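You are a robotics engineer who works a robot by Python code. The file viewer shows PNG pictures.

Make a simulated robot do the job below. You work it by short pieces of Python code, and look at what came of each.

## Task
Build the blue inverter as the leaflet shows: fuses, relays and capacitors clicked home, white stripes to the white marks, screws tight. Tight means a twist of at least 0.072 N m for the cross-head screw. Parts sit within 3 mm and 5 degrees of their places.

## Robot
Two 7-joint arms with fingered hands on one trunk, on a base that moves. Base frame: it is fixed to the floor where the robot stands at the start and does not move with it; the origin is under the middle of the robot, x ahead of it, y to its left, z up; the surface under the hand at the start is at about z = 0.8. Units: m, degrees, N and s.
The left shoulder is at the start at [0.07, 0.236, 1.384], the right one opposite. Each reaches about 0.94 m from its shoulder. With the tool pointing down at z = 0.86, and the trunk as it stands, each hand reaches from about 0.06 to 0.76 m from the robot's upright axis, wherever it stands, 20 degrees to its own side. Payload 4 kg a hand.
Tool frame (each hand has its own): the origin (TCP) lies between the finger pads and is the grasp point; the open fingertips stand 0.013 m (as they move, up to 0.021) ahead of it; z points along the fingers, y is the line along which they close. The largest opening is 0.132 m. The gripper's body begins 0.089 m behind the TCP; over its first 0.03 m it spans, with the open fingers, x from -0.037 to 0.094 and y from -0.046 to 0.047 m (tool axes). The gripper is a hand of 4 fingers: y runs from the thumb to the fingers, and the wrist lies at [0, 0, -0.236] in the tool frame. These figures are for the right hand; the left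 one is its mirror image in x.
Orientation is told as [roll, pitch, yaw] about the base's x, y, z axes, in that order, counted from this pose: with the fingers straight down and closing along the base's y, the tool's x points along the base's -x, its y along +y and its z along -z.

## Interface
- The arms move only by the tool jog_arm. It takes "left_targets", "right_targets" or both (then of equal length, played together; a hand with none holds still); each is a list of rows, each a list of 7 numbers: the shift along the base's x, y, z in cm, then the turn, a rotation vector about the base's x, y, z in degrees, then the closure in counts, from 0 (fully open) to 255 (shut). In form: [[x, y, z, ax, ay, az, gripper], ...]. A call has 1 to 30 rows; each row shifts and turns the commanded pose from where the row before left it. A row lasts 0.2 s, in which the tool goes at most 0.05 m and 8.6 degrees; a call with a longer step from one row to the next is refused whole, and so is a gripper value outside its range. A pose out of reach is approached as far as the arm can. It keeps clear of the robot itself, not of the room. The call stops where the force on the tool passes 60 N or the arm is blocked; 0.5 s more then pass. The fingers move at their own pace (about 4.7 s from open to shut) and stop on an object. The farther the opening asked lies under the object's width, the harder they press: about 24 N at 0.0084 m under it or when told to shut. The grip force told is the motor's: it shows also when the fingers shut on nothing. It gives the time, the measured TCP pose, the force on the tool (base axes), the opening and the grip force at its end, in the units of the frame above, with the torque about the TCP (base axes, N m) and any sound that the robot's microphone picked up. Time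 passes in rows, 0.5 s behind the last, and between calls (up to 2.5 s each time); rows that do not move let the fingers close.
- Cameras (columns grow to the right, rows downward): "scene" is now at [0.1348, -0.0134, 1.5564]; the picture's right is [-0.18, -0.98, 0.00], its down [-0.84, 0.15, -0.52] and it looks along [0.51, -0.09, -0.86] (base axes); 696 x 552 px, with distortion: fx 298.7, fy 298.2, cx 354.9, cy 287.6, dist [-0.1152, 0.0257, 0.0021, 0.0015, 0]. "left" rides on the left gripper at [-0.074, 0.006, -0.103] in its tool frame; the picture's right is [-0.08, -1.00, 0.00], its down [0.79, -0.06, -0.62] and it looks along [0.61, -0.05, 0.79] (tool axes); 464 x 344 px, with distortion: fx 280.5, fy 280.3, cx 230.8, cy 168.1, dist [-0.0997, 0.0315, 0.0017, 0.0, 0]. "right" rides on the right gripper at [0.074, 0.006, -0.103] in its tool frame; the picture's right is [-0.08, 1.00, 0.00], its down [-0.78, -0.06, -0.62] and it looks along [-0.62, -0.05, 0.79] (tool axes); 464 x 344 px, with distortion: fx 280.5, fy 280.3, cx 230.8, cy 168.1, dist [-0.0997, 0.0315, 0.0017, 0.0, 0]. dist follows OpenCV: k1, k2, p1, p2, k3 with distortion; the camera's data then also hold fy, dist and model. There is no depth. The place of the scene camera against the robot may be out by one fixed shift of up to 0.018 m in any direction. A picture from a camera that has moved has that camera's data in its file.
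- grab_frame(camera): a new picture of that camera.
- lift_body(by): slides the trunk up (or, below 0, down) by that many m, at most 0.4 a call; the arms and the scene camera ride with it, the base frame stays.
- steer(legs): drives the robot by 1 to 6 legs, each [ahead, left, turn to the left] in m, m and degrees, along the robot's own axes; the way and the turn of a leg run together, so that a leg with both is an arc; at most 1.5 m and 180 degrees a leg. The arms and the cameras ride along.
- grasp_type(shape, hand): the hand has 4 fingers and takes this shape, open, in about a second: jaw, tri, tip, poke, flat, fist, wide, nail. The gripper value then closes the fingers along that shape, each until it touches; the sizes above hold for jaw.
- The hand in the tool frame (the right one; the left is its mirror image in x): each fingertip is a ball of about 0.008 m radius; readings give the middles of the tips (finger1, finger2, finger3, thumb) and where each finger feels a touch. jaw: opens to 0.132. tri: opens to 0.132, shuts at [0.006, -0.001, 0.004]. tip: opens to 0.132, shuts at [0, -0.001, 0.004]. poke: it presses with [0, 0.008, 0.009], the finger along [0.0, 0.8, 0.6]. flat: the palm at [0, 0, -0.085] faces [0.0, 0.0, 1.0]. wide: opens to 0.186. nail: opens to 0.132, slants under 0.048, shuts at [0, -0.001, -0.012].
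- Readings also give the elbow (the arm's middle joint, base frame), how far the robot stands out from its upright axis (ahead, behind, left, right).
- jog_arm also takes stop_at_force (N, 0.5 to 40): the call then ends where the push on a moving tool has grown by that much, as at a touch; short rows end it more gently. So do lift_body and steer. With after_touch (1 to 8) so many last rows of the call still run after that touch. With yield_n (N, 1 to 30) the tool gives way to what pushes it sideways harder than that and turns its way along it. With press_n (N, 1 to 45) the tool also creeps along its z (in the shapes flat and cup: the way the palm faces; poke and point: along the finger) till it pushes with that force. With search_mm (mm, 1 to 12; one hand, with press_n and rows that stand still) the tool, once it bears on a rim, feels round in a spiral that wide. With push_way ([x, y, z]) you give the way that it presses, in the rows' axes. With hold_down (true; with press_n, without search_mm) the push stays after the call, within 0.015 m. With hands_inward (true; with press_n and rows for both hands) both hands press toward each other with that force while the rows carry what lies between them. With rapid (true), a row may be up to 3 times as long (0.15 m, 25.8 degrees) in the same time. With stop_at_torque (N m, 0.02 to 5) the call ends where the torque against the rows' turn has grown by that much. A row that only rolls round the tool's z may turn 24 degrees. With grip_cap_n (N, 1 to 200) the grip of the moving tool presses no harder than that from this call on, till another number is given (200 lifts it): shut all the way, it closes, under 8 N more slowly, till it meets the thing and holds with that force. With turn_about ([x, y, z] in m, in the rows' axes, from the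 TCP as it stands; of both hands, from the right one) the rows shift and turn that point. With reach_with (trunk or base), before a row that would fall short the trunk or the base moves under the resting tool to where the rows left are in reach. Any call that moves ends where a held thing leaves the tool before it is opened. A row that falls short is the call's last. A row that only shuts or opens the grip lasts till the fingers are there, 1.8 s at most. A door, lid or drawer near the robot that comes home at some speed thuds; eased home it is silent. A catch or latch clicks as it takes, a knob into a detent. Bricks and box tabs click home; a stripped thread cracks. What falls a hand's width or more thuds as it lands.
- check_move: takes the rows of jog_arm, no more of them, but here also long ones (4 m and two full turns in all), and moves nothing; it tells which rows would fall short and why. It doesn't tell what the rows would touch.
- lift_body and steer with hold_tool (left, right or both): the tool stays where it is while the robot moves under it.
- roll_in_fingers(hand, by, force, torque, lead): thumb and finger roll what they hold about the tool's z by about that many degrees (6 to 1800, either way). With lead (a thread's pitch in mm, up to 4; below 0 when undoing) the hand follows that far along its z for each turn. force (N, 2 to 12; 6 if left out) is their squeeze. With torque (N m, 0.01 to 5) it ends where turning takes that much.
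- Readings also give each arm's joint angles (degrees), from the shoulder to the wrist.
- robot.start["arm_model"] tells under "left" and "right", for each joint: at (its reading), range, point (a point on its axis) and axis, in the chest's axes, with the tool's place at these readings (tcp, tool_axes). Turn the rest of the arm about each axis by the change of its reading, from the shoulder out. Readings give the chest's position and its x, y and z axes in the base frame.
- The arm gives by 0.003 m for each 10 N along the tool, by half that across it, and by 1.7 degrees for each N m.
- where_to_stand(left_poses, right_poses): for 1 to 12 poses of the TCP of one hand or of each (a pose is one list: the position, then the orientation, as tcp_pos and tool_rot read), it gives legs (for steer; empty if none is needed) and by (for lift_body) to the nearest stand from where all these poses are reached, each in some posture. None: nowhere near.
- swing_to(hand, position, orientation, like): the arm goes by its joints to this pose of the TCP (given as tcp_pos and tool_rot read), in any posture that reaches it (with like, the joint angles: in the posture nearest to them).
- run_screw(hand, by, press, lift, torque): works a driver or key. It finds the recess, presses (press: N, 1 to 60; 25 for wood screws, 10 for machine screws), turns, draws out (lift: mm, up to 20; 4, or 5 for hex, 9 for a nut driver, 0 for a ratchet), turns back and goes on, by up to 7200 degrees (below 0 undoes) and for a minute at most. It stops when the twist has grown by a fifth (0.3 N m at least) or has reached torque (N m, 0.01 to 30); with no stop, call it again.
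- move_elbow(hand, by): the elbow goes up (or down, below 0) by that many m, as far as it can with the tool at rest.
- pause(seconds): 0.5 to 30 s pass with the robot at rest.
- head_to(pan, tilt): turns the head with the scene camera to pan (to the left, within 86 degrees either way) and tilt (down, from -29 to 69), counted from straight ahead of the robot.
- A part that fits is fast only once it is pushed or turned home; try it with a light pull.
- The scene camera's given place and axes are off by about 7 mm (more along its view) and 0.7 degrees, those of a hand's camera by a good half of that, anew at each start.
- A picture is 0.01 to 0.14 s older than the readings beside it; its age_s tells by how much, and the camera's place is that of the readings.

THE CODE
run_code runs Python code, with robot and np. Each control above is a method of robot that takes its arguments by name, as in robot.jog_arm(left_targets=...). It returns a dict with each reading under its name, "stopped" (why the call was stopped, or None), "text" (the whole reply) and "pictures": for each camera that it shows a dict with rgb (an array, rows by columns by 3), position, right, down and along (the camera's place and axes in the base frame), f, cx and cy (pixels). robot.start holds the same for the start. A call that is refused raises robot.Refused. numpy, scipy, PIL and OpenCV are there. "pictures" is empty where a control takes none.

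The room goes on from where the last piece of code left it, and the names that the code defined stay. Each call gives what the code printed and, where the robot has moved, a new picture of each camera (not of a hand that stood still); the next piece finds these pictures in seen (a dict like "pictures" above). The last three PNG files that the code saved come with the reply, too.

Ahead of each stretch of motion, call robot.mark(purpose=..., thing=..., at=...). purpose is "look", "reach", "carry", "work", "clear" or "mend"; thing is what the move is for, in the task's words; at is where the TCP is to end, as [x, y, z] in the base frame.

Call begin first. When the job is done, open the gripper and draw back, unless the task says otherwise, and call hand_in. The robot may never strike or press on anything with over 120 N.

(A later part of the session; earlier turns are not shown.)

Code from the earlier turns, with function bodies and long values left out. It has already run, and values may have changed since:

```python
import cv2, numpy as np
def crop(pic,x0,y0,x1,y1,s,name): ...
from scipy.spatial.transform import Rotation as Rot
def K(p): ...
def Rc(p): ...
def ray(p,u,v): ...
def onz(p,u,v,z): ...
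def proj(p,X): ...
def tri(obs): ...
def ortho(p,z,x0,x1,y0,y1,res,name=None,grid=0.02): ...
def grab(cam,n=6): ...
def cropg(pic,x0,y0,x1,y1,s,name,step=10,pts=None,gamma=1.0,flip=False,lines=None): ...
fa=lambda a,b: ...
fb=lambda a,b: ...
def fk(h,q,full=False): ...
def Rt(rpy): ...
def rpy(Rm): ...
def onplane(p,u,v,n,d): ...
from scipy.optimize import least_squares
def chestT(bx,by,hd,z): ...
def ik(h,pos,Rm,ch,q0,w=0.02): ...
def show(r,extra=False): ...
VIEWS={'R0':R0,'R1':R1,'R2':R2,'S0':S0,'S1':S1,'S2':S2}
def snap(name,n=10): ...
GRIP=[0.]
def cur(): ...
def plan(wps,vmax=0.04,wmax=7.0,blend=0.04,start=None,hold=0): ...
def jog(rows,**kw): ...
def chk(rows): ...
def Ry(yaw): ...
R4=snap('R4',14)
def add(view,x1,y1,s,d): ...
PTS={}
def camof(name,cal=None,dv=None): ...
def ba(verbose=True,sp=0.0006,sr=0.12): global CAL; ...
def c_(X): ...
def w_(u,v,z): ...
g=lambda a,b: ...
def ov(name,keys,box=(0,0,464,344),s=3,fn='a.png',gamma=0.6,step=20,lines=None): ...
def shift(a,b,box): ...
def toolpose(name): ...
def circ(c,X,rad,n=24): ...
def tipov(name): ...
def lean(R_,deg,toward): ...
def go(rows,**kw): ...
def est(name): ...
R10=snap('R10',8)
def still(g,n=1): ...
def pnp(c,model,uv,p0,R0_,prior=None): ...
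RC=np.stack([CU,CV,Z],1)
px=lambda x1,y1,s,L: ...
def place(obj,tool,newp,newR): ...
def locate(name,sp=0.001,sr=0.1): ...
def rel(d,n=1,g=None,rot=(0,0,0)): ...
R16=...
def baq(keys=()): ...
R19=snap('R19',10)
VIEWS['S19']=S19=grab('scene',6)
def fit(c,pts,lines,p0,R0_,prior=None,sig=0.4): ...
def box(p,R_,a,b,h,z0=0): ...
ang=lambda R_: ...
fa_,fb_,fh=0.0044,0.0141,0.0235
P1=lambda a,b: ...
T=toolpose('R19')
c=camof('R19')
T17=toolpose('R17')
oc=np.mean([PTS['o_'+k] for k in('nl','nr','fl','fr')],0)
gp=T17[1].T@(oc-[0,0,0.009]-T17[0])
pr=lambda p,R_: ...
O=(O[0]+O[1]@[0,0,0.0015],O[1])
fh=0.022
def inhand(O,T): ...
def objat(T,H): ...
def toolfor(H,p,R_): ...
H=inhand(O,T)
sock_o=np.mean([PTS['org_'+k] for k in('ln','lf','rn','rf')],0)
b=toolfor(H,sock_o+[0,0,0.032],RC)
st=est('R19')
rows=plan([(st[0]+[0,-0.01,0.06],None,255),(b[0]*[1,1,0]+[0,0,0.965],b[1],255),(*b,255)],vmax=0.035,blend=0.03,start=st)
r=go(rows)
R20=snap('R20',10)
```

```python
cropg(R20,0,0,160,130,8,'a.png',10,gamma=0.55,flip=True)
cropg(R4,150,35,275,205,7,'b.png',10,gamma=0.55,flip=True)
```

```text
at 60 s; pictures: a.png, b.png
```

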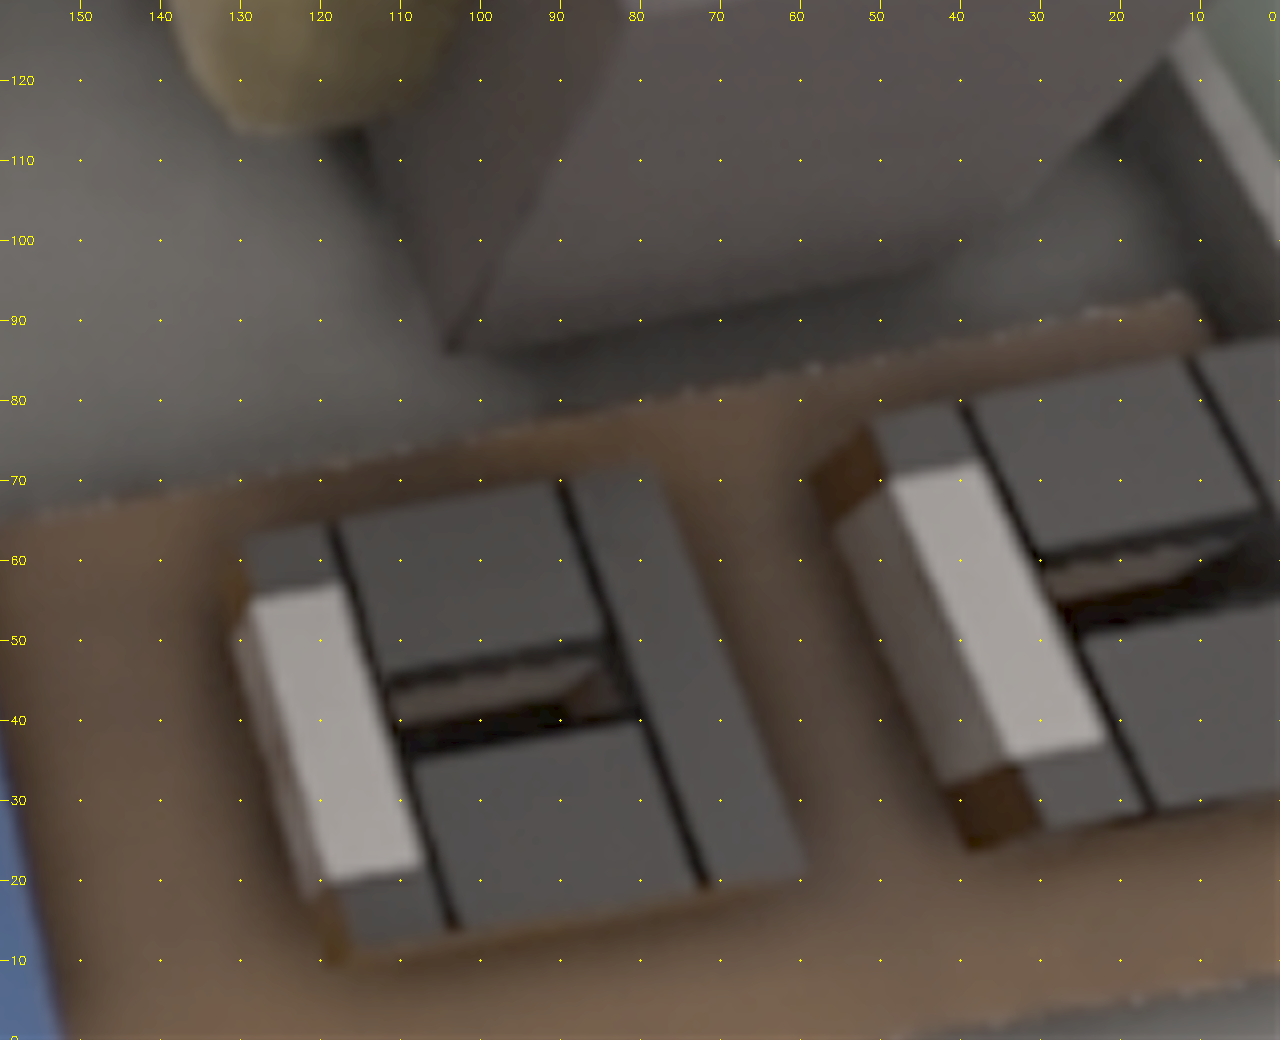

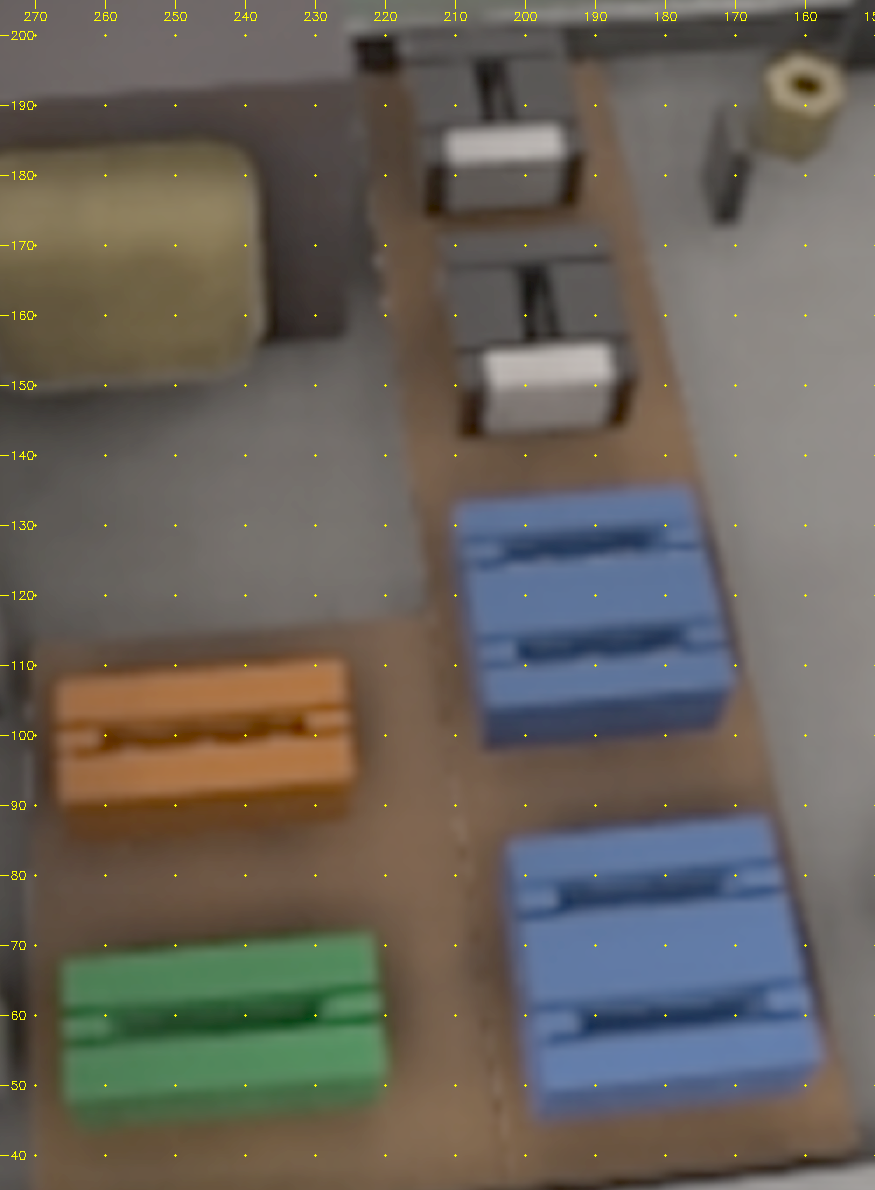

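```python
add('R20',340,200,6,dict(org_rn=(617,707),org_rf=(784,679),grn_rn=(276,760),grn_rf=(431,741),rsn_ln=(228,945),rsn_lf=(538,907),rsf_ln=(719,876),rsf_lf=(1043,823)))
add('R20',160,130,8,dict(wn_ln=(248,598),wn_lf=(339,584),wn_rf=(421,866),wn_rn=(327,882),wf_ln=(888,480),wf_lf=(978,462),wf_rf=(1106,742),wf_rn=(1008,761),csn_lf=(648,462),csn_rf=(810,870),csn_e=(622,675)))
add('R4',275,205,7,dict(org_ln=(59,805),org_lf=(53,678),org_rf=(345,657),org_rn=(356,781),grn_lf=(60,958),grn_ln=(66,1104),grn_rf=(375,931),grn_rn=(389,1076),rsn_lf=(503,839),rsn_ln=(531,1090),rsn_rf=(769,815),rsn_rn=(826,1061),rsf_lf=(452,500),rsf_ln=(479,708),rsf_rf=(692,484),rsf_rn=(738,686),
  wn_ln=(486,388),wn_lf=(482,350),wn_rf=(608,342),wn_rn=(616,379),wf_ln=(447,165),wf_lf=(443,130),wf_rf=(559,125),wf_rn=(566,158),csn_lf=(439,235),csn_rf=(607,226),csn_e=(533,266),so_fl=(806,85)))
baq(['org_','grn_','rs','wn','wf','cs'])
T=toolpose('R20'); O=objat(T,H); sock_o=np.mean([PTS['org_'+k] for k in('ln','lf','rn','rf')],0)
print(c_(O[0]),ang(O[1]),c_(sock_o))
```

```text
CAL mm [-2.6828 -0.8764 -0.9102] +- [0.6401 1.7225 2.0583] deg [-0.396   0.1092 -0.0545] +- [0.1001 0.1068 0.0971]
grn_lf [ 0.517  -0.2413  0.8267] [ 0.4337 -0.3707  0.8267]
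grn_ln [ 0.5016 -0.2458  0.8276] [ 0.4177 -0.3709  0.8276]
org_lf [ 0.5501 -0.2322  0.827 ] [ 0.4681 -0.3707  0.827 ]
org_ln [ 0.5344 -0.2366  0.8276] [ 0.4517 -0.3708  0.8276]
grn_rf [ 0.5264 -0.2752  0.8275] [ 0.4338 -0.4058  0.8275]
org_rf [ 0.5591 -0.2661  0.8281] [ 0.4677 -0.4059  0.8281]
org_rn [ 0.5436 -0.2701  0.8275] [ 0.4517 -0.4056  0.8275]
csn_e [ 0.6232 -0.2811  0.8283] [ 0.5254 -0.4375  0.8283]
csn_lf [ 0.6259 -0.2679  0.8285] [ 0.5315 -0.4255  0.8285]
csn_rf [ 0.6328 -0.2909  0.8276] [ 0.5321 -0.4495  0.8276]
grn_rn [ 0.5111 -0.279   0.8271] [ 0.4179 -0.4054  0.8271]
rsf_lf [ 0.5831 -0.2763  0.828 ] [ 0.4881 -0.4221  0.828 ]
rsf_ln [ 0.5555 -0.2837  0.827 ] [ 0.4595 -0.4218  0.827 ]
rsn_lf [ 0.5398 -0.2885  0.827 ] [ 0.443  -0.4222  0.827 ]
rsn_ln [ 0.5119 -0.2958  0.8282] [ 0.4142 -0.4219  0.8282]
wf_lf [ 0.6456 -0.2662  0.8281] [ 0.551  -0.429   0.8281]
wf_ln [ 0.6408 -0.2673  0.8264] [ 0.5461 -0.4288  0.8264]
wf_rf [ 0.6495 -0.2825  0.829 ] [ 0.5503 -0.4458  0.829 ]
wf_rn [ 0.6444 -0.2839  0.8279] [ 0.5451 -0.4458  0.8279]
wn_lf [ 0.607  -0.277   0.8284] [ 0.5109 -0.4291  0.8284]
wn_ln [ 0.6016 -0.2782  0.8275] [ 0.5054 -0.4289  0.8275]
wn_rf [ 0.611  -0.2932  0.8293] [ 0.5105 -0.4458  0.8293]
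wn_rn [ 0.6058 -0.2946  0.8285] [ 0.5051 -0.4458  0.8285]
[ 0.4601 -0.3881  0.8579] [-0.15  0.17 -0.24] [ 0.4598 -0.3883  0.8275]
at 60 s; pictures: none, as the robot has not moved
```

```python
z20=cur()[0][2]; print('seated tcp z about',T[0][2]-(O[0][2]-sock_o[2]))
d=(sock_o-O[0])*[1,1,0]
r=go(rel(d+[0,0,-0.015],3)+rel([0,0,-0.016],8),stop_at_force=2.5)
R21=snap('R21',8); print(r['right_fingertips'],toolpose('R21')[0])
ov('R21',[k for k in PTS if k[:3] in('org','grn','rsn','rsf')],(160,30,340,200),6,'a.png',step=10,lines=box(*objat(toolpose('R21'),H),fa_,fb_,fh))
```

```text
seated tcp z about 0.8437769098887252
t 61.8 stop stopped in row 9 (right hand): the force on the tool changed by as much as was asked; the commanded pose now lies on the row's line, as far along as the tool got | tcp [0.5488, -0.2518, 0.8522] [11.3, 2.4, 104.6] F [-0.6, 0.4, -0.3] T [0.01, 0.04, 0.03] open 0.0031 gf 16.6
   q [30.1, 125.7, -86.7, 113.1, -45.1, 13.9, -67.2] elbow [0.4248, -0.247, 1.3831] v -0.347 chest [0.0582, 0.1446, 1.2286]
   >> right_touch: [[0.0166, 0.0042, 0.0018], [-0.0002, 0.0068, 0.0043], -, [-0.0004, -0.0021, 0.0032]]
   >> right joints allow a turn about the tool's z of: [250.0, -110.0]
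   >> stops so far: 1
   >> stopped in row 9 (right hand): the force on the tool changed by as much as was asked; the commanded pose now lies on the row's line, as far along as the tool got
[[0.0225, 0.0038, 0.0034], [0.0, 0.0123, 0.0052], [-0.0238, 0.0784, 0.0043], [-0.0001, -0.0089, 0.0018]] [ 0.5494 -0.2503  0.852 ]
at 62 s; pictures: scene, right, a.png
```

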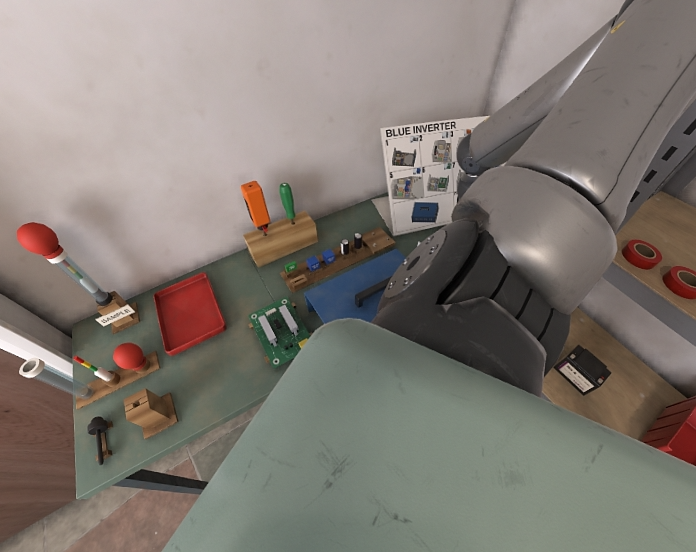

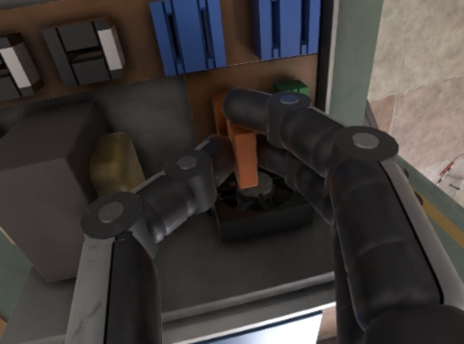

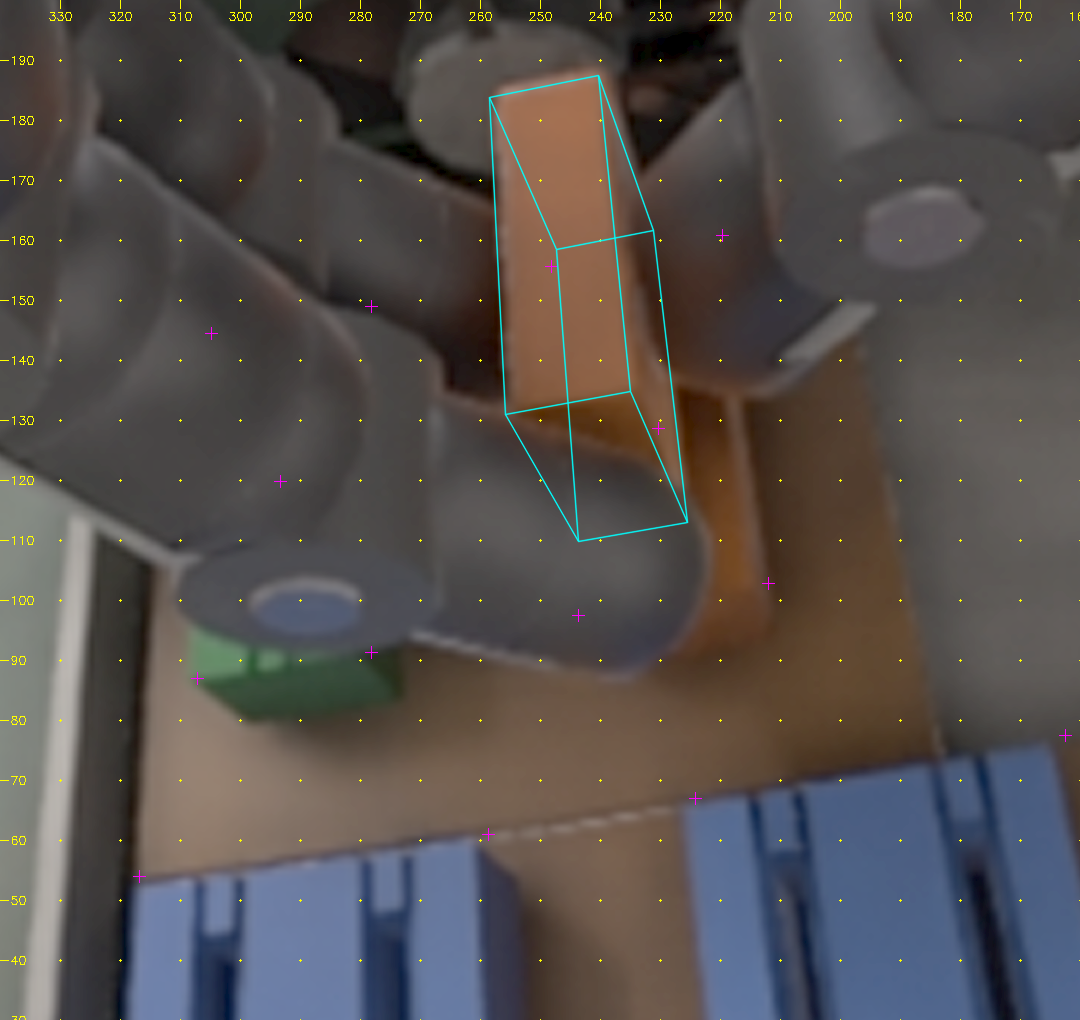

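```python
add('R21',340,200,6,dict(grn_rn=(189,678),rsn_ln=(135,886),rsn_lf=(476,837),rsf_ln=(681,805),rsf_lf=(1052,744)))
T=locate('R21'); O=objat(T,H); print(c_(O[0]-sock_o),ang(O[1]))
```

```text
R21 located [1.  0.4 0.7] [ 0.   -0.01  0.03] rms 0.52 vs tcp reading [1.6 1.9 0.5]
[-0.0004 -0.0004  0.0089] [-0.11  0.26 -0.17]
at 62 s; pictures: none, as the robot has not moved
```

```python
robot.mark(purpose='work',thing='orange fuse',at=[float(T[0][0]),float(T[0][1]),0.844])
r=jog(still(255,8),press_n=12,search_mm=2.5,push_way=[0,0,-1])
R22=snap('R22',8); print(r['right_fingertips'],toolpose('R22')[0])
ov('R22',[k for k in PTS if k[:3] in('org','grn','rsn','rsf')],(160,30,340,200),6,'a.png',step=10,lines=box(*objat(toolpose('R22'),H),fa_,fb_,fh))
```

```text
t 66.8 stop stopped in row 8 (right hand): it sank and bears again, or is held from two sides; the commanded pose is now the measured one | tcp [0.5485, -0.2492, 0.8466] [11.4, 2.4, 104.5] F [-0.7, 1.5, 3.0] T [-0.04, 0.02, 0.01] open 0.0031 gf 15.9
   q [29.8, 124.7, -87.1, 112.9, -44.4, 13.3, -66.7] elbow [0.4297, -0.2444, 1.3779] v -0.345 chest [0.058, 0.1448, 1.2286]
   >> right_mean force: [0.61, 0.8, 6.7]
   >> right_touch: [[0.0161, 0.0052, 0.0037], [-0.0004, 0.0066, 0.0045], -, [-0.0001, -0.0022, 0.0034]]
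   >> right joints allow a turn about the tool's z of: [250.0, -110.0]
   >> the right tool went since the first touch: [-0.0003, 0.0015, -0.0054]
   >> stops so far: 1
   >> stopped in row 8 (right hand): it sank and bears again, or is held from two sides; the commanded pose is now the measured one
[[0.0225, 0.0038, 0.0034], [0.0, 0.0123, 0.0052], [-0.0238, 0.0784, 0.0043], [-0.0001, -0.0089, 0.0018]] [ 0.5493 -0.2477  0.8475]
at 67 s; pictures: scene, right, a.png
```

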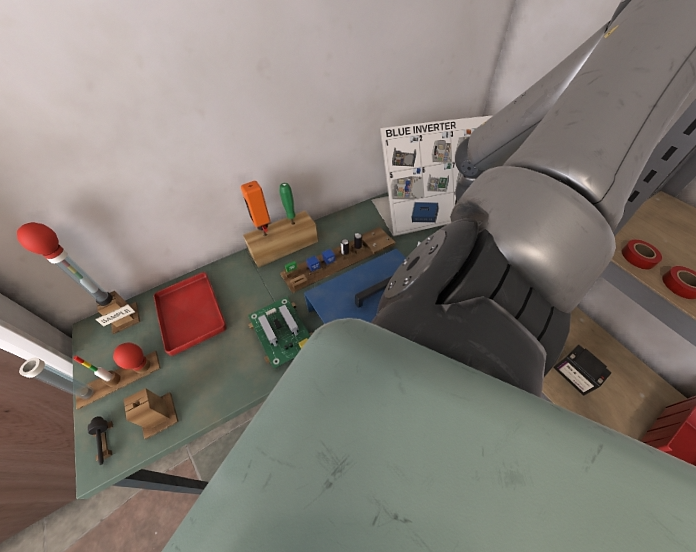

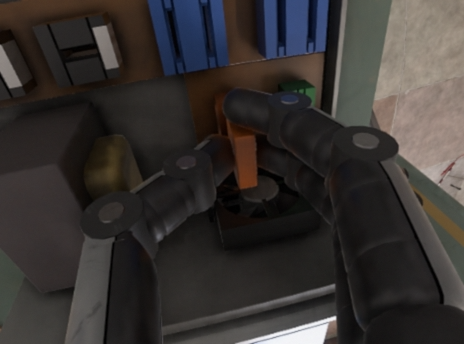

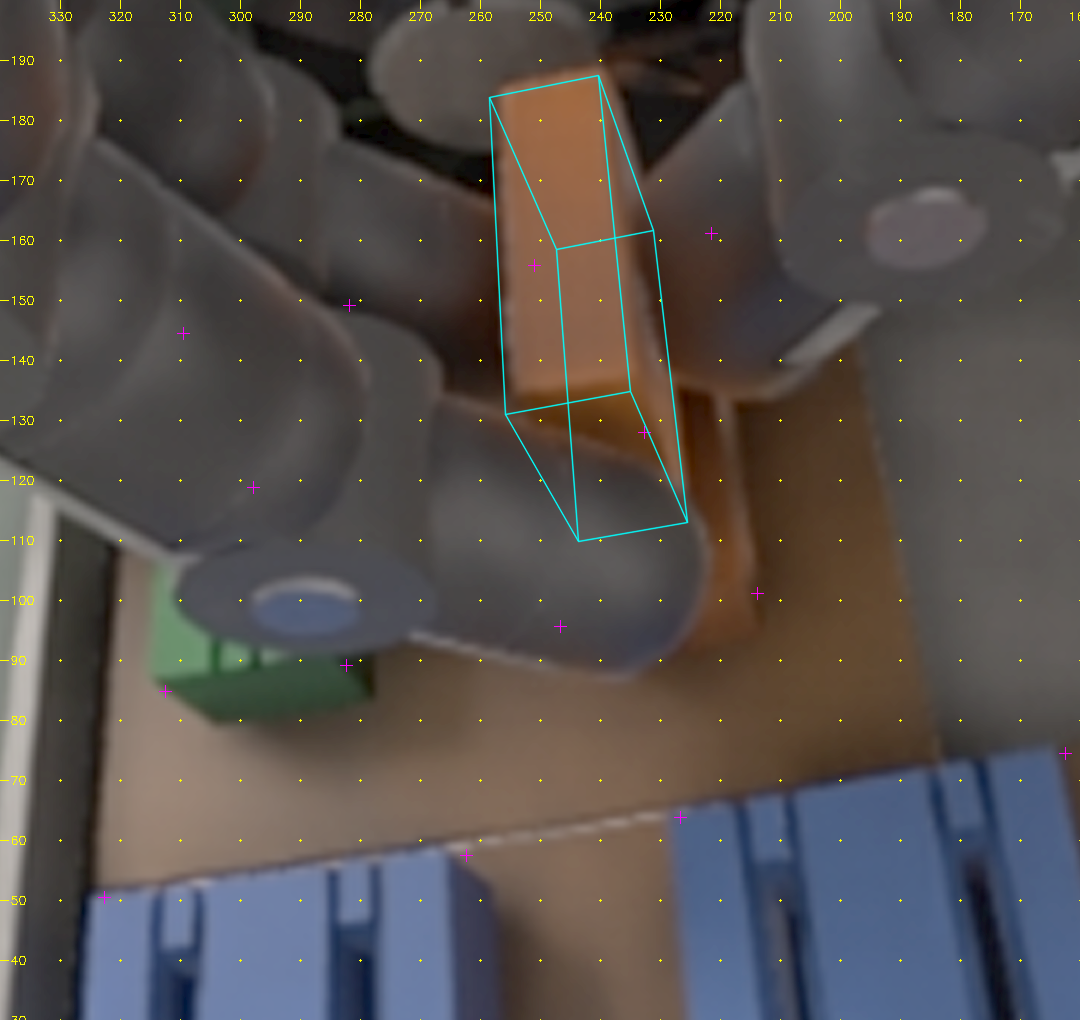

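```python
add('R22',340,200,6,dict(grn_rn=(150,680),rsn_ln=(88,895),rsn_lf=(446,847),rsf_ln=(667,809),rsf_lf=(1056,745)))
T=locate('R22'); O=objat(T,H); print(c_(O[0]-sock_o),ang(O[1]))
ov('R22',[],(190,80,290,200),10,'a.png',step=10)
print(r.keys())
```

```text
R22 located [ 0.7 -0.  -1.5] [-0.01 -0.02 -0.01] rms 0.42 vs tcp reading [ 1.5  1.4 -0.6]
[-0.0001  0.0017  0.0022] [-0.19  0.1  -0.27]
dict_keys(['stopped', 'text', 'time', 'left_tcp_pos', 'left_tool_rot', 'left_force', 'left_mean force', 'left_ft_torque', 'left_opening', 'left_grip_force', 'left_shape', 'left_fingertips', 'left_joint angles', 'left_elbow', 'right_tcp_pos', 'right_tool_rot', 'right_force', 'right_mean force', 'right_ft_torque', 'right_opening', 'right_grip_force', 'right_shape', 'right_fingertips', 'right_touch', 'right_joint angles', 'right_elbow', "right joints allow a turn about the tool's z of", 'the right tool went since the first touch', 'trunk travel left (down, up)', 'robot x, y, heading', 'stands out', 'chest position', 'chest axes', 'head pan, tilt', 'stops so far', 'stopped in row 8 (right hand)', 'pictures'])
at 67 s; pictures: a.png
```

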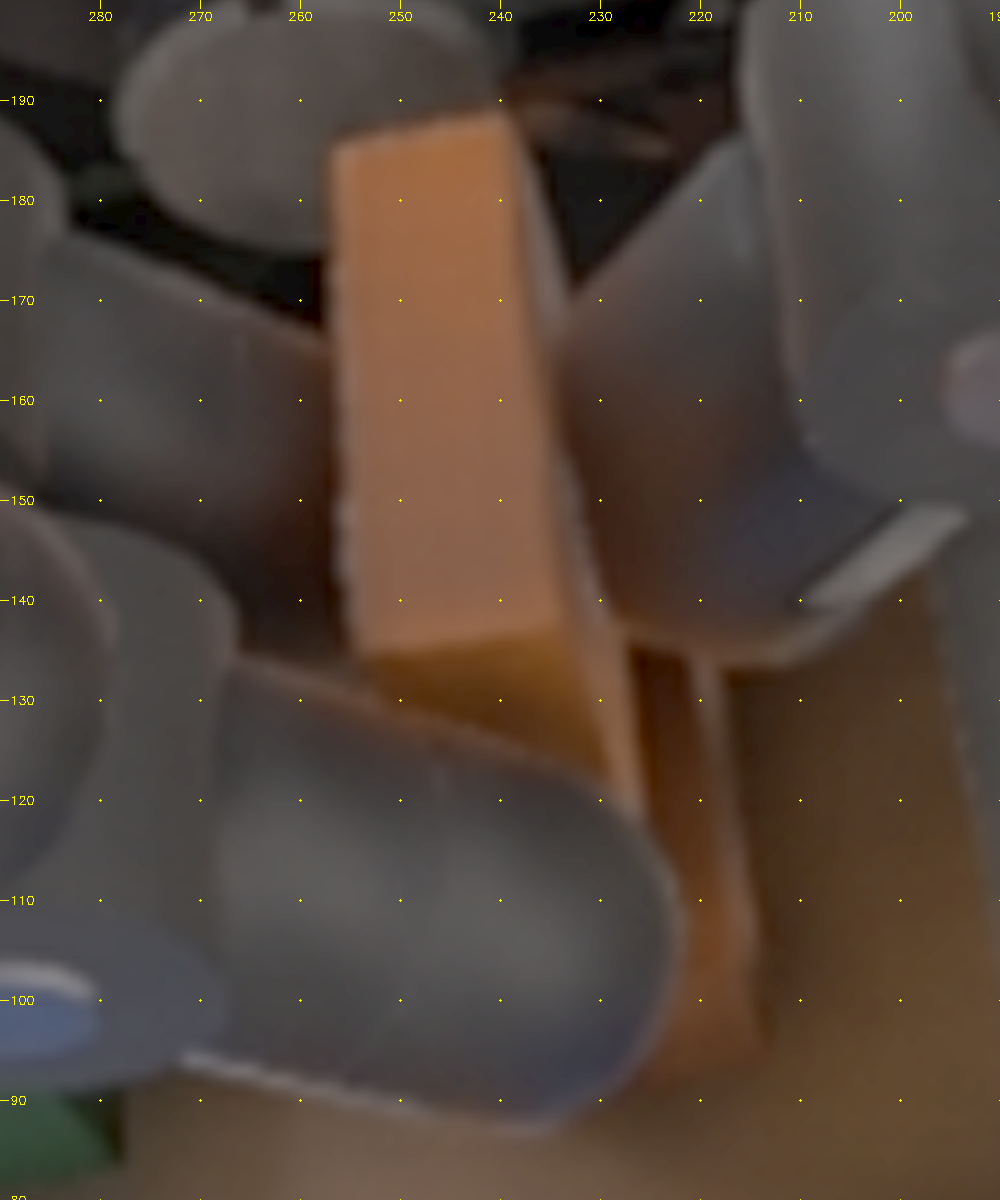

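```python
r=jog(rel(w_(0,-0.0016,0),2)+still(255,5),press_n=20,push_way=[0,0,-1])
R23=snap('R23',8); print(r['right_fingertips'],toolpose('R23')[0])
ov('R23',[k for k in PTS if k[:3] in('org','grn','rsn','rsf')],(160,30,340,200),6,'a.png',step=10,lines=box(*objat(toolpose('R23'),H),fa_,fb_,fh))
```

```text
t 68.7 stop None | tcp [0.5503, -0.2507, 0.8398] [10.9, 2.7, 104.5] F [0.5, 1.4, 16.0] T [0.15, -0.27, 0.04] open 0.003 gf 16.3
   q [29.9, 123.8, -88.1, 112.1, -43.2, 12.6, -66.9] elbow [0.4297, -0.2492, 1.3749] v -0.350 chest [0.0572, 0.1455, 1.2277]
   >> right_mean force: [0.16, 1.44, 14.92]
   >> right_touch: [[0.0157, 0.0077, -0.0045], [0.0003, 0.0094, 0.0052], -, [0.0001, 0.0002, 0.0018]]
   >> right joints allow a turn about the tool's z of: [250.0, -110.0]
   >> heard: snap
   >> stops so far: 1
[[0.022, -0.0018, 0.0001], [-0.0004, 0.0133, 0.0065], [-0.0238, 0.0784, 0.0043], [-0.0005, -0.0058, 0.0007]] [ 0.5513 -0.2494  0.8399]
at 69 s; pictures: scene, right, a.png
```

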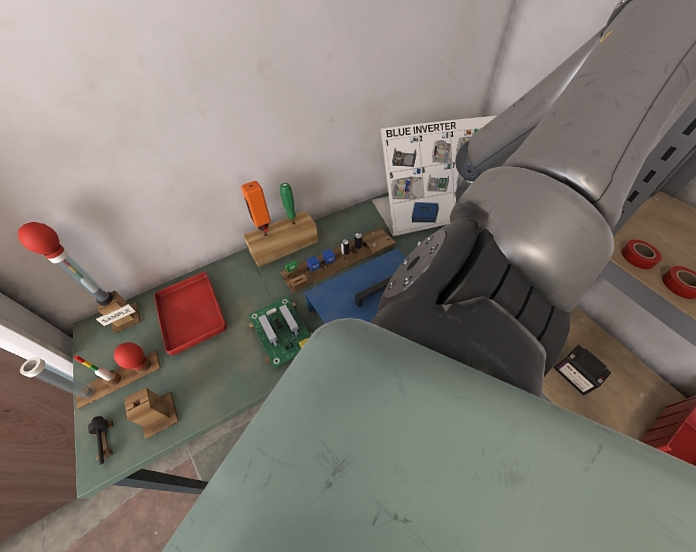

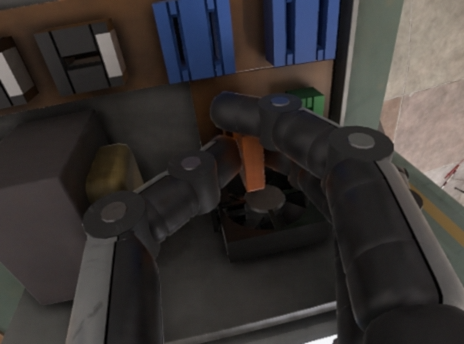

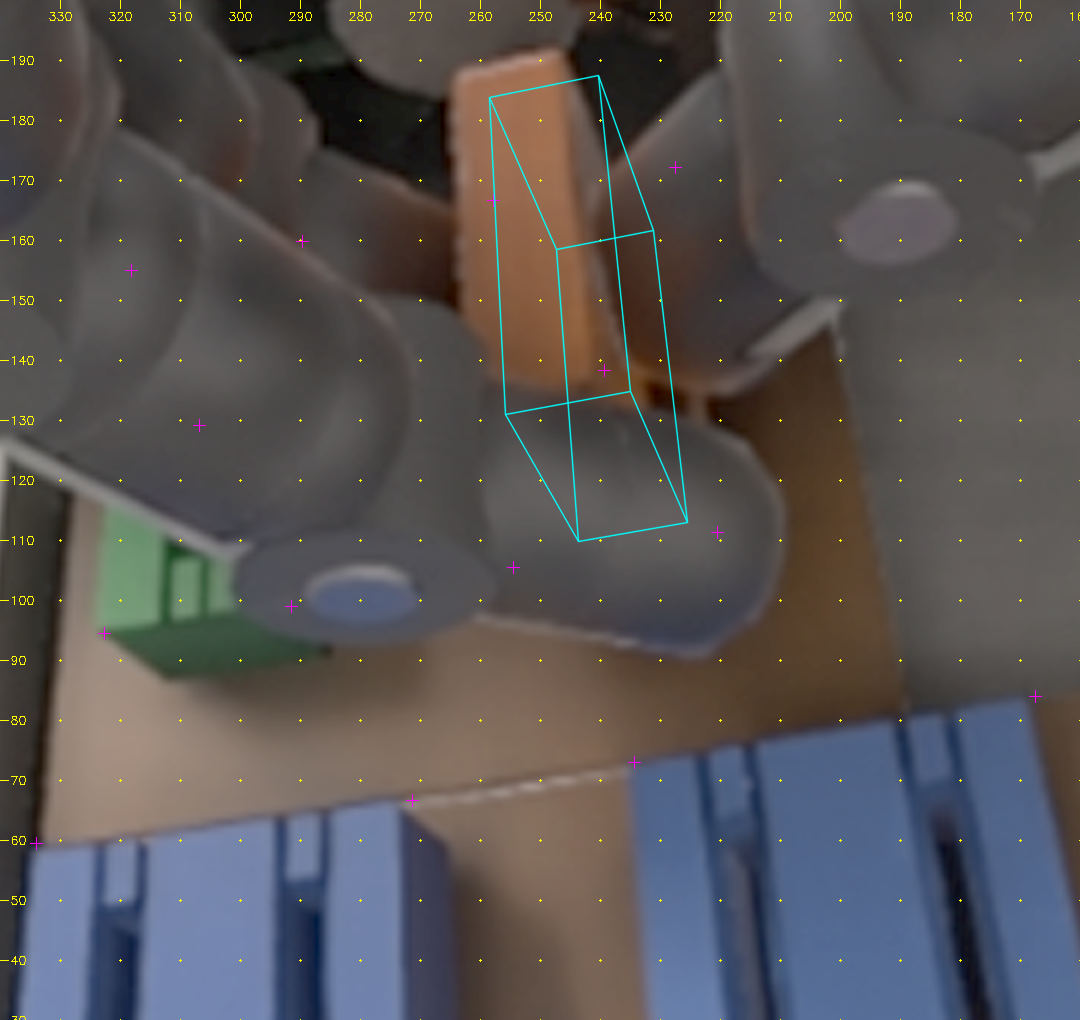

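```python
r=jog(rel([0,0,0.0065],3)+still(255,2))
print(r['right_fingertips'])
```

```text
t 69.8 stop None | tcp [0.5493, -0.2505, 0.8395] [11.0, 2.4, 104.6] F [3.2, -0.1, 2.5] T [0.02, 0.02, -0.01] open 0.0023 gf 16.2
   q [29.8, 124.2, -87.9, 112.4, -43.3, 12.9, -66.8] elbow [0.4322, -0.2484, 1.376] v -0.350 chest [0.0606, 0.1445, 1.2284]
   >> right_mean force: [2.49, 0.9, 2.4]
   >> right_touch: [[0.0157, 0.0074, -0.0052], [0.0, 0.0093, 0.0045], -, [0.0002, 0.0008, 0.0033]]
   >> right joints allow a turn about the tool's z of: [250.0, -110.0]
   >> stops so far: 1
[[0.0227, -0.0017, 0.0007], [0.0005, 0.0136, 0.0073], [-0.0238, 0.0784, 0.0043], [-0.0005, -0.0058, 0.0007]]
at 70 s; pictures: scene
```

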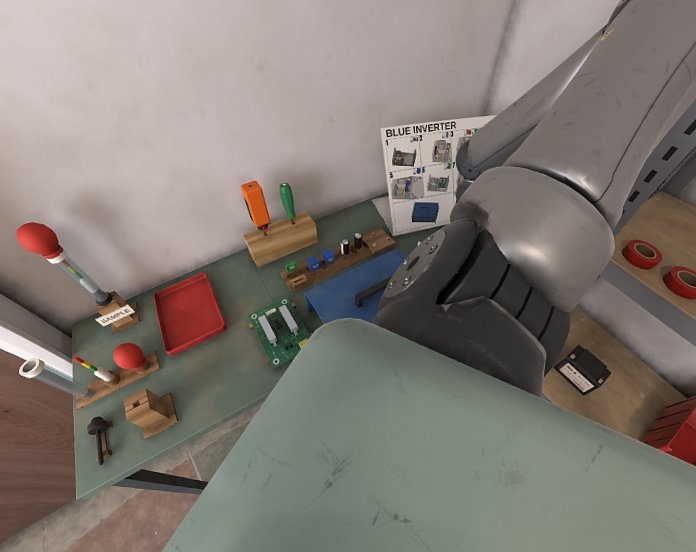

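```python
r=jog(rel([0,0,0.003],2)+still(255,2))
if r['right_mean force'][2]<-1.5 and 'heard' not in r:
    robot.mark(purpose='clear',thing='orange fuse',at=[0.55,-0.255,0.935])
    r=jog(rel([0.001,0,-0.0015],1,210)+still(210,1))
    p0=cur()[0]
    r=go(plan([(p0+[0,0,0.03],None,210),(p0+w_(0,-0.005,0.095),Ry(105.5),210)],vmax=0.025))
    R24=snap('R24',8)
    ov('R24',[k for k in PTS if k[:3] in('org','grn','rsn','rsf')],(170,10,320,150),8,'a.png',step=10,lines=box(sock_o,RC,fa_,fb_,fh))
```

```text
t 70.7 stop None | tcp [0.5493, -0.2506, 0.84] [11.1, 2.4, 104.7] F [2.3, 0.5, -1.3] T [0.08, 0.03, 0.0] open 0.0023 gf 15.5
   q [29.7, 124.2, -87.8, 112.3, -43.4, 13.1, -66.9] elbow [0.4322, -0.2484, 1.376] v -0.350 chest [0.0607, 0.1444, 1.2284]
   >> right_mean force: [1.56, 1.13, -1.18]
   >> right_touch: [[0.0154, 0.0075, -0.004], [-0.0005, 0.0089, 0.0056], -, [0.0, 0.0004, 0.0031]]
   >> right joints allow a turn about the tool's z of: [250.0, -110.0]
   >> stops so far: 1
at 71 s; pictures: scene
```

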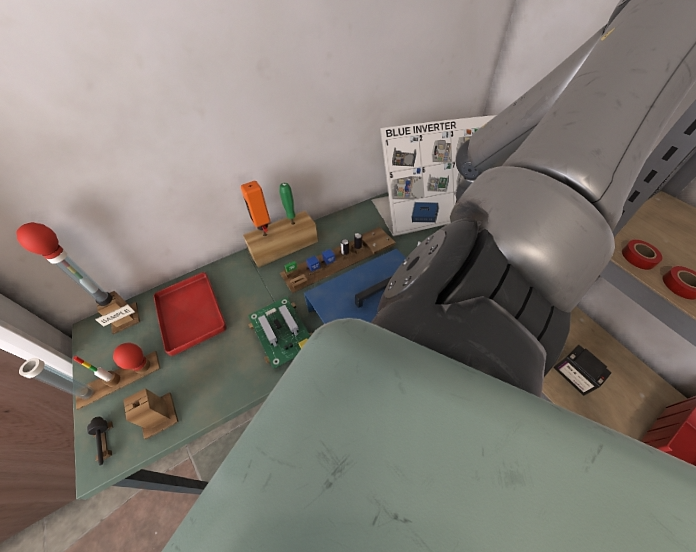

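```python
robot.mark(purpose='clear',thing='orange fuse',at=[0.55,-0.255,0.935])
r=jog(still(210,1))
p0=cur()[0]
r=go(plan([(p0+[0,0,0.03],None,210),(p0+w_(0,-0.005,0.095),Ry(105.5),210)],vmax=0.025))
R24=snap('R24',8)
ov('R24',[k for k in PTS if k[:3] in('org','grn','rsn','rsf')],(170,0,320,140),8,'a.png',step=10,lines=box(sock_o,RC,fa_,fb_,fh))
```

```text
t 72.4 stop None | tcp [0.5435, -0.2532, 0.8437] [11.1, 2.7, 104.4] F [-10.5, -2.5, 4.6] T [0.11, -0.33, -0.03] open 0.0278 gf 0.0
   q [29.8, 124.8, -88.2, 113.0, -43.3, 12.8, -66.8] elbow [0.4256, -0.2458, 1.3765] v -0.346 chest [0.0565, 0.1443, 1.229]
   >> right_mean force: [-2.54, -0.55, 1.07]
   >> right_touch: [-, -, -, [0.0, -0.0512, -0.0255]]
   >> right joints allow a turn about the tool's z of: [250.0, -110.0]
   >> stops so far: 1
t 74.1 stop None | tcp [0.5505, -0.2554, 0.9378] [0.5, -0.1, 105.7] F [-0.5, 0.2, 0.1] T [-0.01, 0.02, 0.0] open 0.0235 gf 0.0
   q [35.5, 143.3, -87.2, 120.4, -40.1, 19.5, -73.5] elbow [0.334, -0.244, 1.4392] v -0.321 chest [0.0585, 0.1451, 1.228]
   >> right joints allow a turn about the tool's z of: [250.0, -110.0]
   >> stops so far: 1
at 74 s; pictures: scene, right, a.png
```

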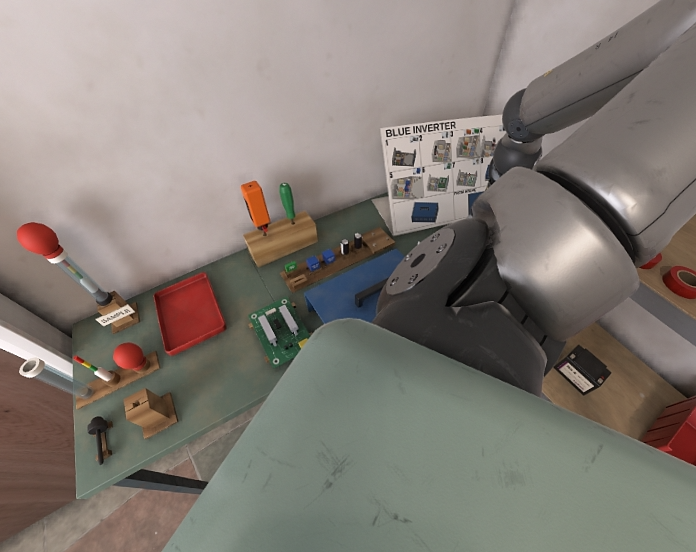

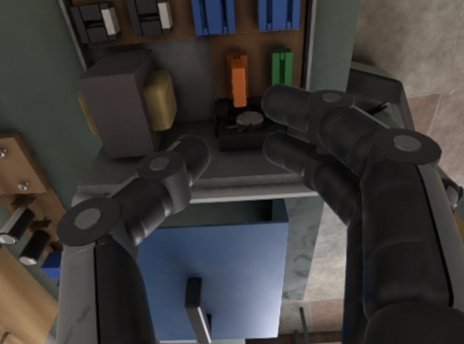

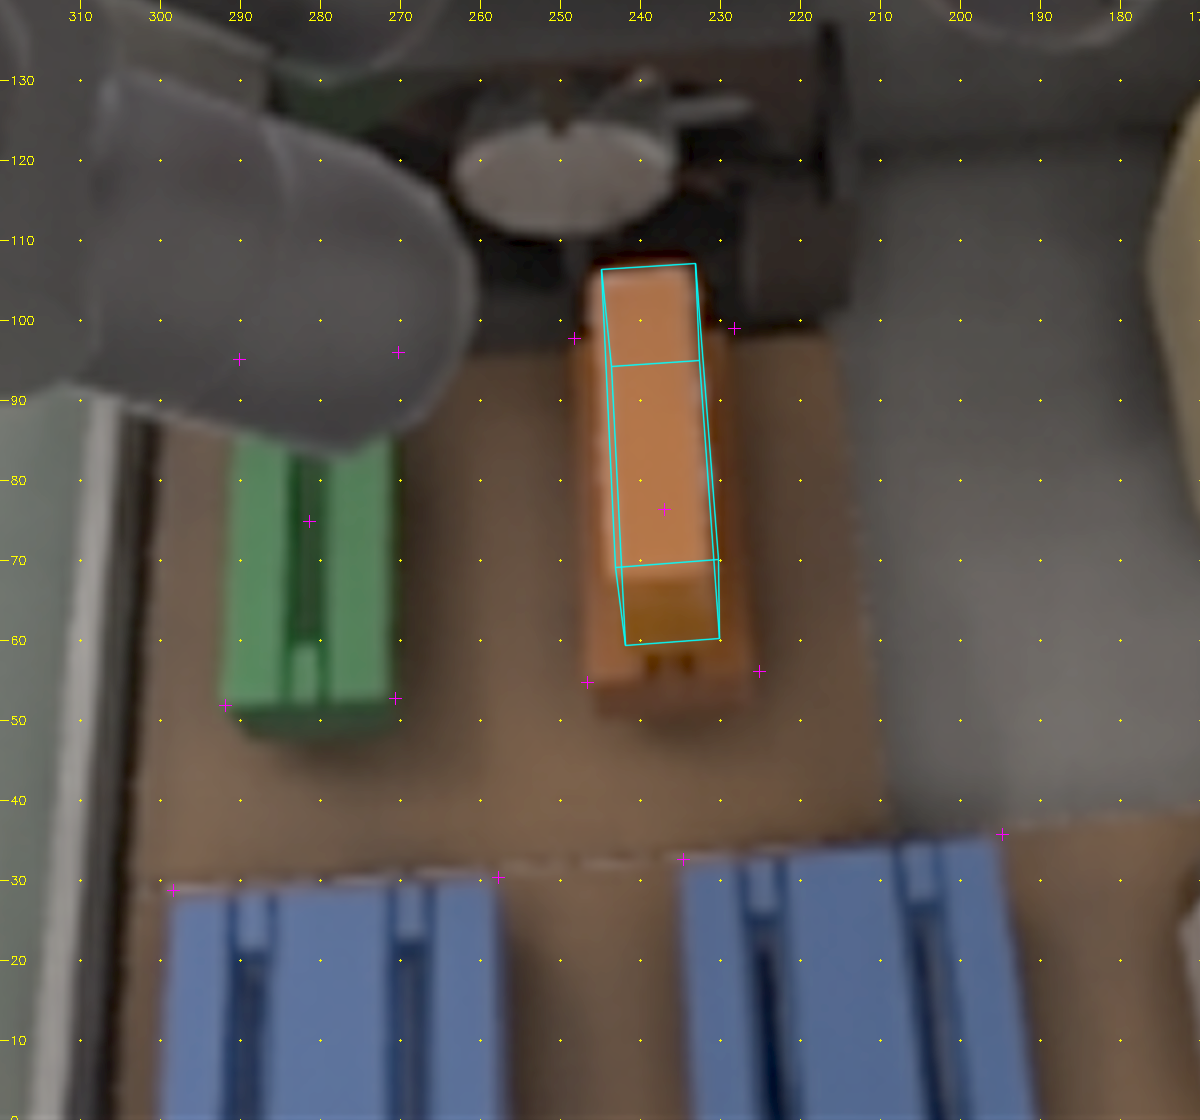

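```python
def intool(name,uv,x):
    c=camof(name); p,R_=toolpose(name); X=onplane(c,*uv,R_[:,0],R_[:,0]@p+x); return R_.T@(X-p)
f3=lambda a,b:(464-a/3,344-b/3)
print('open .025',R16['tips'])
for n,uv,x in [('thumb IP',f3(917,541),.0105),('thumb MCP',f3(1133,375),.012),('f2 DIP',f3(420,582),.0085),('f1 DIP',f3(398,738),.0315),('f1 PIP',f3(170,604),.033)]: print(n,intool('R16',uv,x))
print('open .076',R10['tips'])
for n,uv,x in [('thumb IP',f3(1060,525),.0105),('thumb MCP',f3(1240,332),.012),('f2 DIP',f3(260,576),.0085),('f2 PIP',f3(112,392),.01)]: print(n,intool('R10',uv,x))
print('pinch',R19['tips'])
for n,uv,x in [('thumb IP',(186,162),.0105),('thumb MCP',(111,213),.012)]: print(n,intool('R19',uv,x))
```

```text
open .025 [[ 0.0232  0.0204  0.0055]
 [ 0.0004  0.0202  0.0057]
 [-0.0232  0.1013 -0.0109]
 [-0.0004 -0.0216  0.004 ]]
thumb IP [ 0.0105 -0.0303 -0.0155]
thumb MCP [ 0.012  -0.0478 -0.0446]
f2 DIP [ 0.0085  0.0362 -0.0103]
f1 DIP [ 0.0315  0.0359 -0.0109]
f1 PIP [ 0.033   0.0467 -0.0431]
open .076 [[ 0.023   0.1031 -0.013 ]
 [ 0.0003  0.0451  0.0053]
 [-0.0228  0.1032 -0.0126]
 [ 0.0005 -0.0477  0.0044]]
thumb IP [ 0.0105 -0.0496 -0.017 ]
thumb MCP [ 0.012  -0.0575 -0.05  ]
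f2 DIP [ 0.0085  0.0568 -0.0137]
f2 PIP [ 0.01    0.0578 -0.048 ]
pinch [[ 0.0232  0.001   0.0028]
 [ 0.0002  0.0122  0.0062]
 [-0.0238  0.0784  0.0043]
 [-0.0001 -0.0089  0.0018]]
thumb IP [ 0.0105 -0.0191 -0.0155]
thumb MCP [ 0.012  -0.0401 -0.0425]
at 74 s; pictures: none, as the robot has not moved
```

```python
print('bar near end top',tri([(camof('R3'),240-374/6,260-573/6),(camof('R16'),*f3(1338,298))]))
X=tri([(camof('R3'),240-374/6,260-573/6),(camof('R16'),*f3(1338,298))])[0]; print(c_(X))
print('driver near bottom edge', c_(tri([(camof('R3'),240-472/6,260-527/6),(camof('R6'),*f3(787,238))])[0]))
cropg(R19,0,150,90,300,7,'a.png',10,gamma=0.7,flip=True)
cropg(S19,225,165,325,270,10,'b.png',10,gamma=0.7)
```

```text
bar near end top (array([0.7986, 0.1987, 0.9116]), [array([ 0.3, -0.4]), array([-1.8,  0.4])])
[ 0.8227 -0.0219  0.9116]
driver near bottom edge [ 0.8356 -0.0426  0.9217]
at 74 s; pictures: a.png, b.png
```

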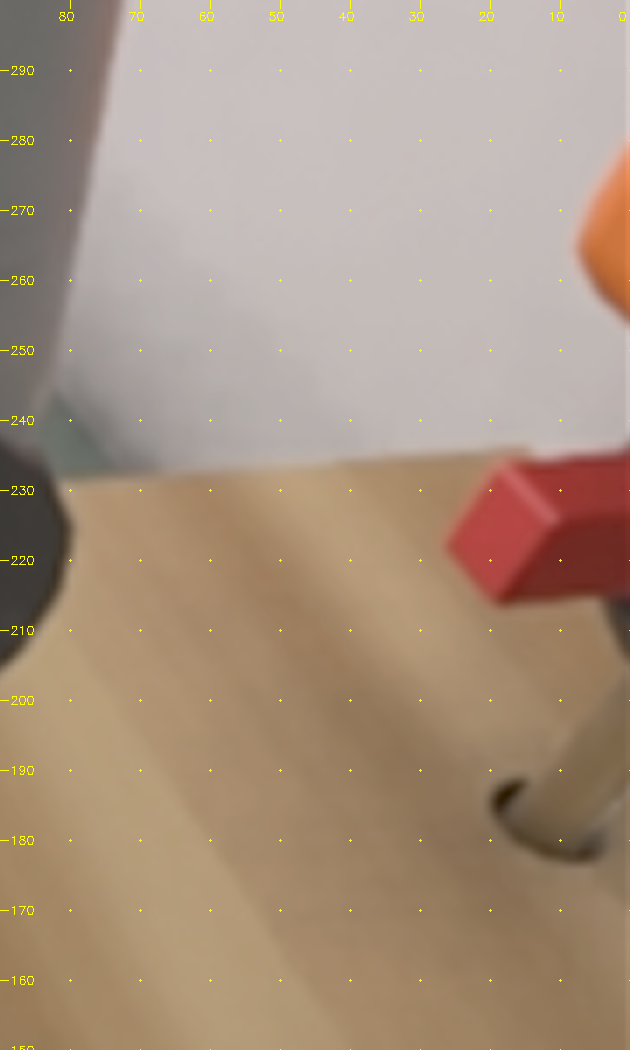

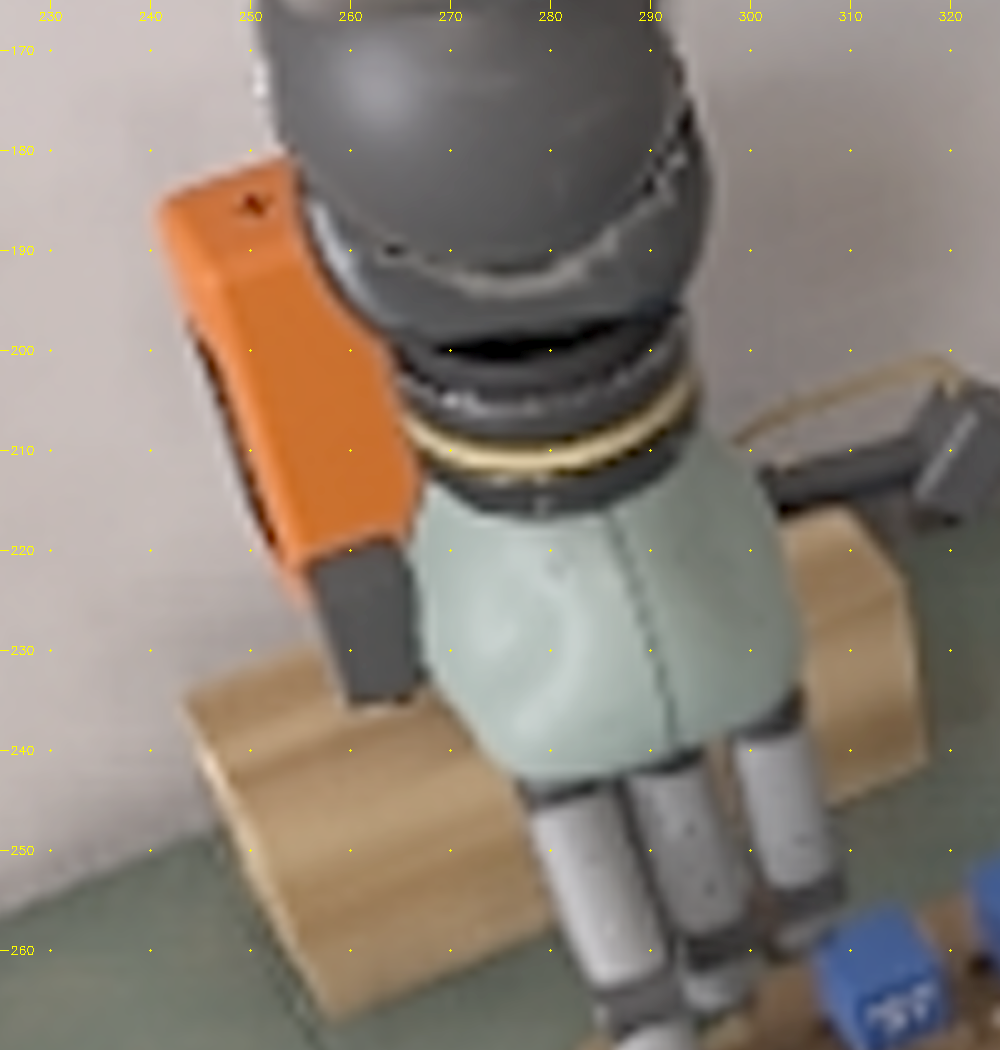

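```python
gc=np.mean([PTS['g_'+k] for k in('nl','nr','fl','fr')],0)
robot.mark(purpose='reach',thing='green fuse',at=[float(gc[0]),float(gc[1]),0.835])
r=robot.grasp_type(shape='tip',hand='right'); show(r); GRIP[0]=0
Ro=Ry(105.5)
def setg(rows,g):
    return [r_[:6]+[float(g)] for r_ in rows]
rows=setg(plan([(cur()[0]+[0.04,0.06,0.02],Ro,0),([gc[0]-0.035,gc[1]-0.025,0.95],Ro,0),([gc[0]-0.003,gc[1]-0.001,0.872],Ro,0)],vmax=0.03),211)
r=go(rows); print(r['right_fingertips'])
R25=snap('R25',8)
ov('R25',[k for k in PTS if k[:2] in('g_','r1','db','bh')],(160,20,320,170),7,step=10)
```

```text
t 75.0 stop None | tcp [0.5505, -0.2555, 0.9376] [0.5, -0.2, 105.7] F [0.5, 0.3, -0.5] T [0.0, 0.01, 0.01] open 0.1319 gf 0.0
   q [35.5, 143.3, -87.2, 120.3, -40.1, 19.6, -73.5] elbow [0.334, -0.244, 1.4392] v -0.321 chest [0.0585, 0.1451, 1.228]
   >> stops so far: 1
t 79.3 stop None | tcp [0.7298, 0.1577, 0.8719] [-0.2, -0.1, 105.1] F [-0.3, -0.6, 0.5] T [-0.02, 0.0, -0.01] open 0.0236 gf 0.0
   q [-47.9, 126.1, 16.7, 100.3, -49.7, 16.6, -23.3] elbow [0.593, -0.0402, 1.3473] v -0.189 chest [0.0602, 0.1469, 1.2291]
   >> right joints allow a turn about the tool's z of: [200.0, -160.0]
   >> stops so far: 1
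[[0.0231, 0.0983, -0.0078], [-0.0002, 0.0187, 0.0045], [-0.0231, 0.1035, -0.0121], [0.0003, -0.022, 0.0034]]
at 79 s; pictures: scene, right, a.png
```

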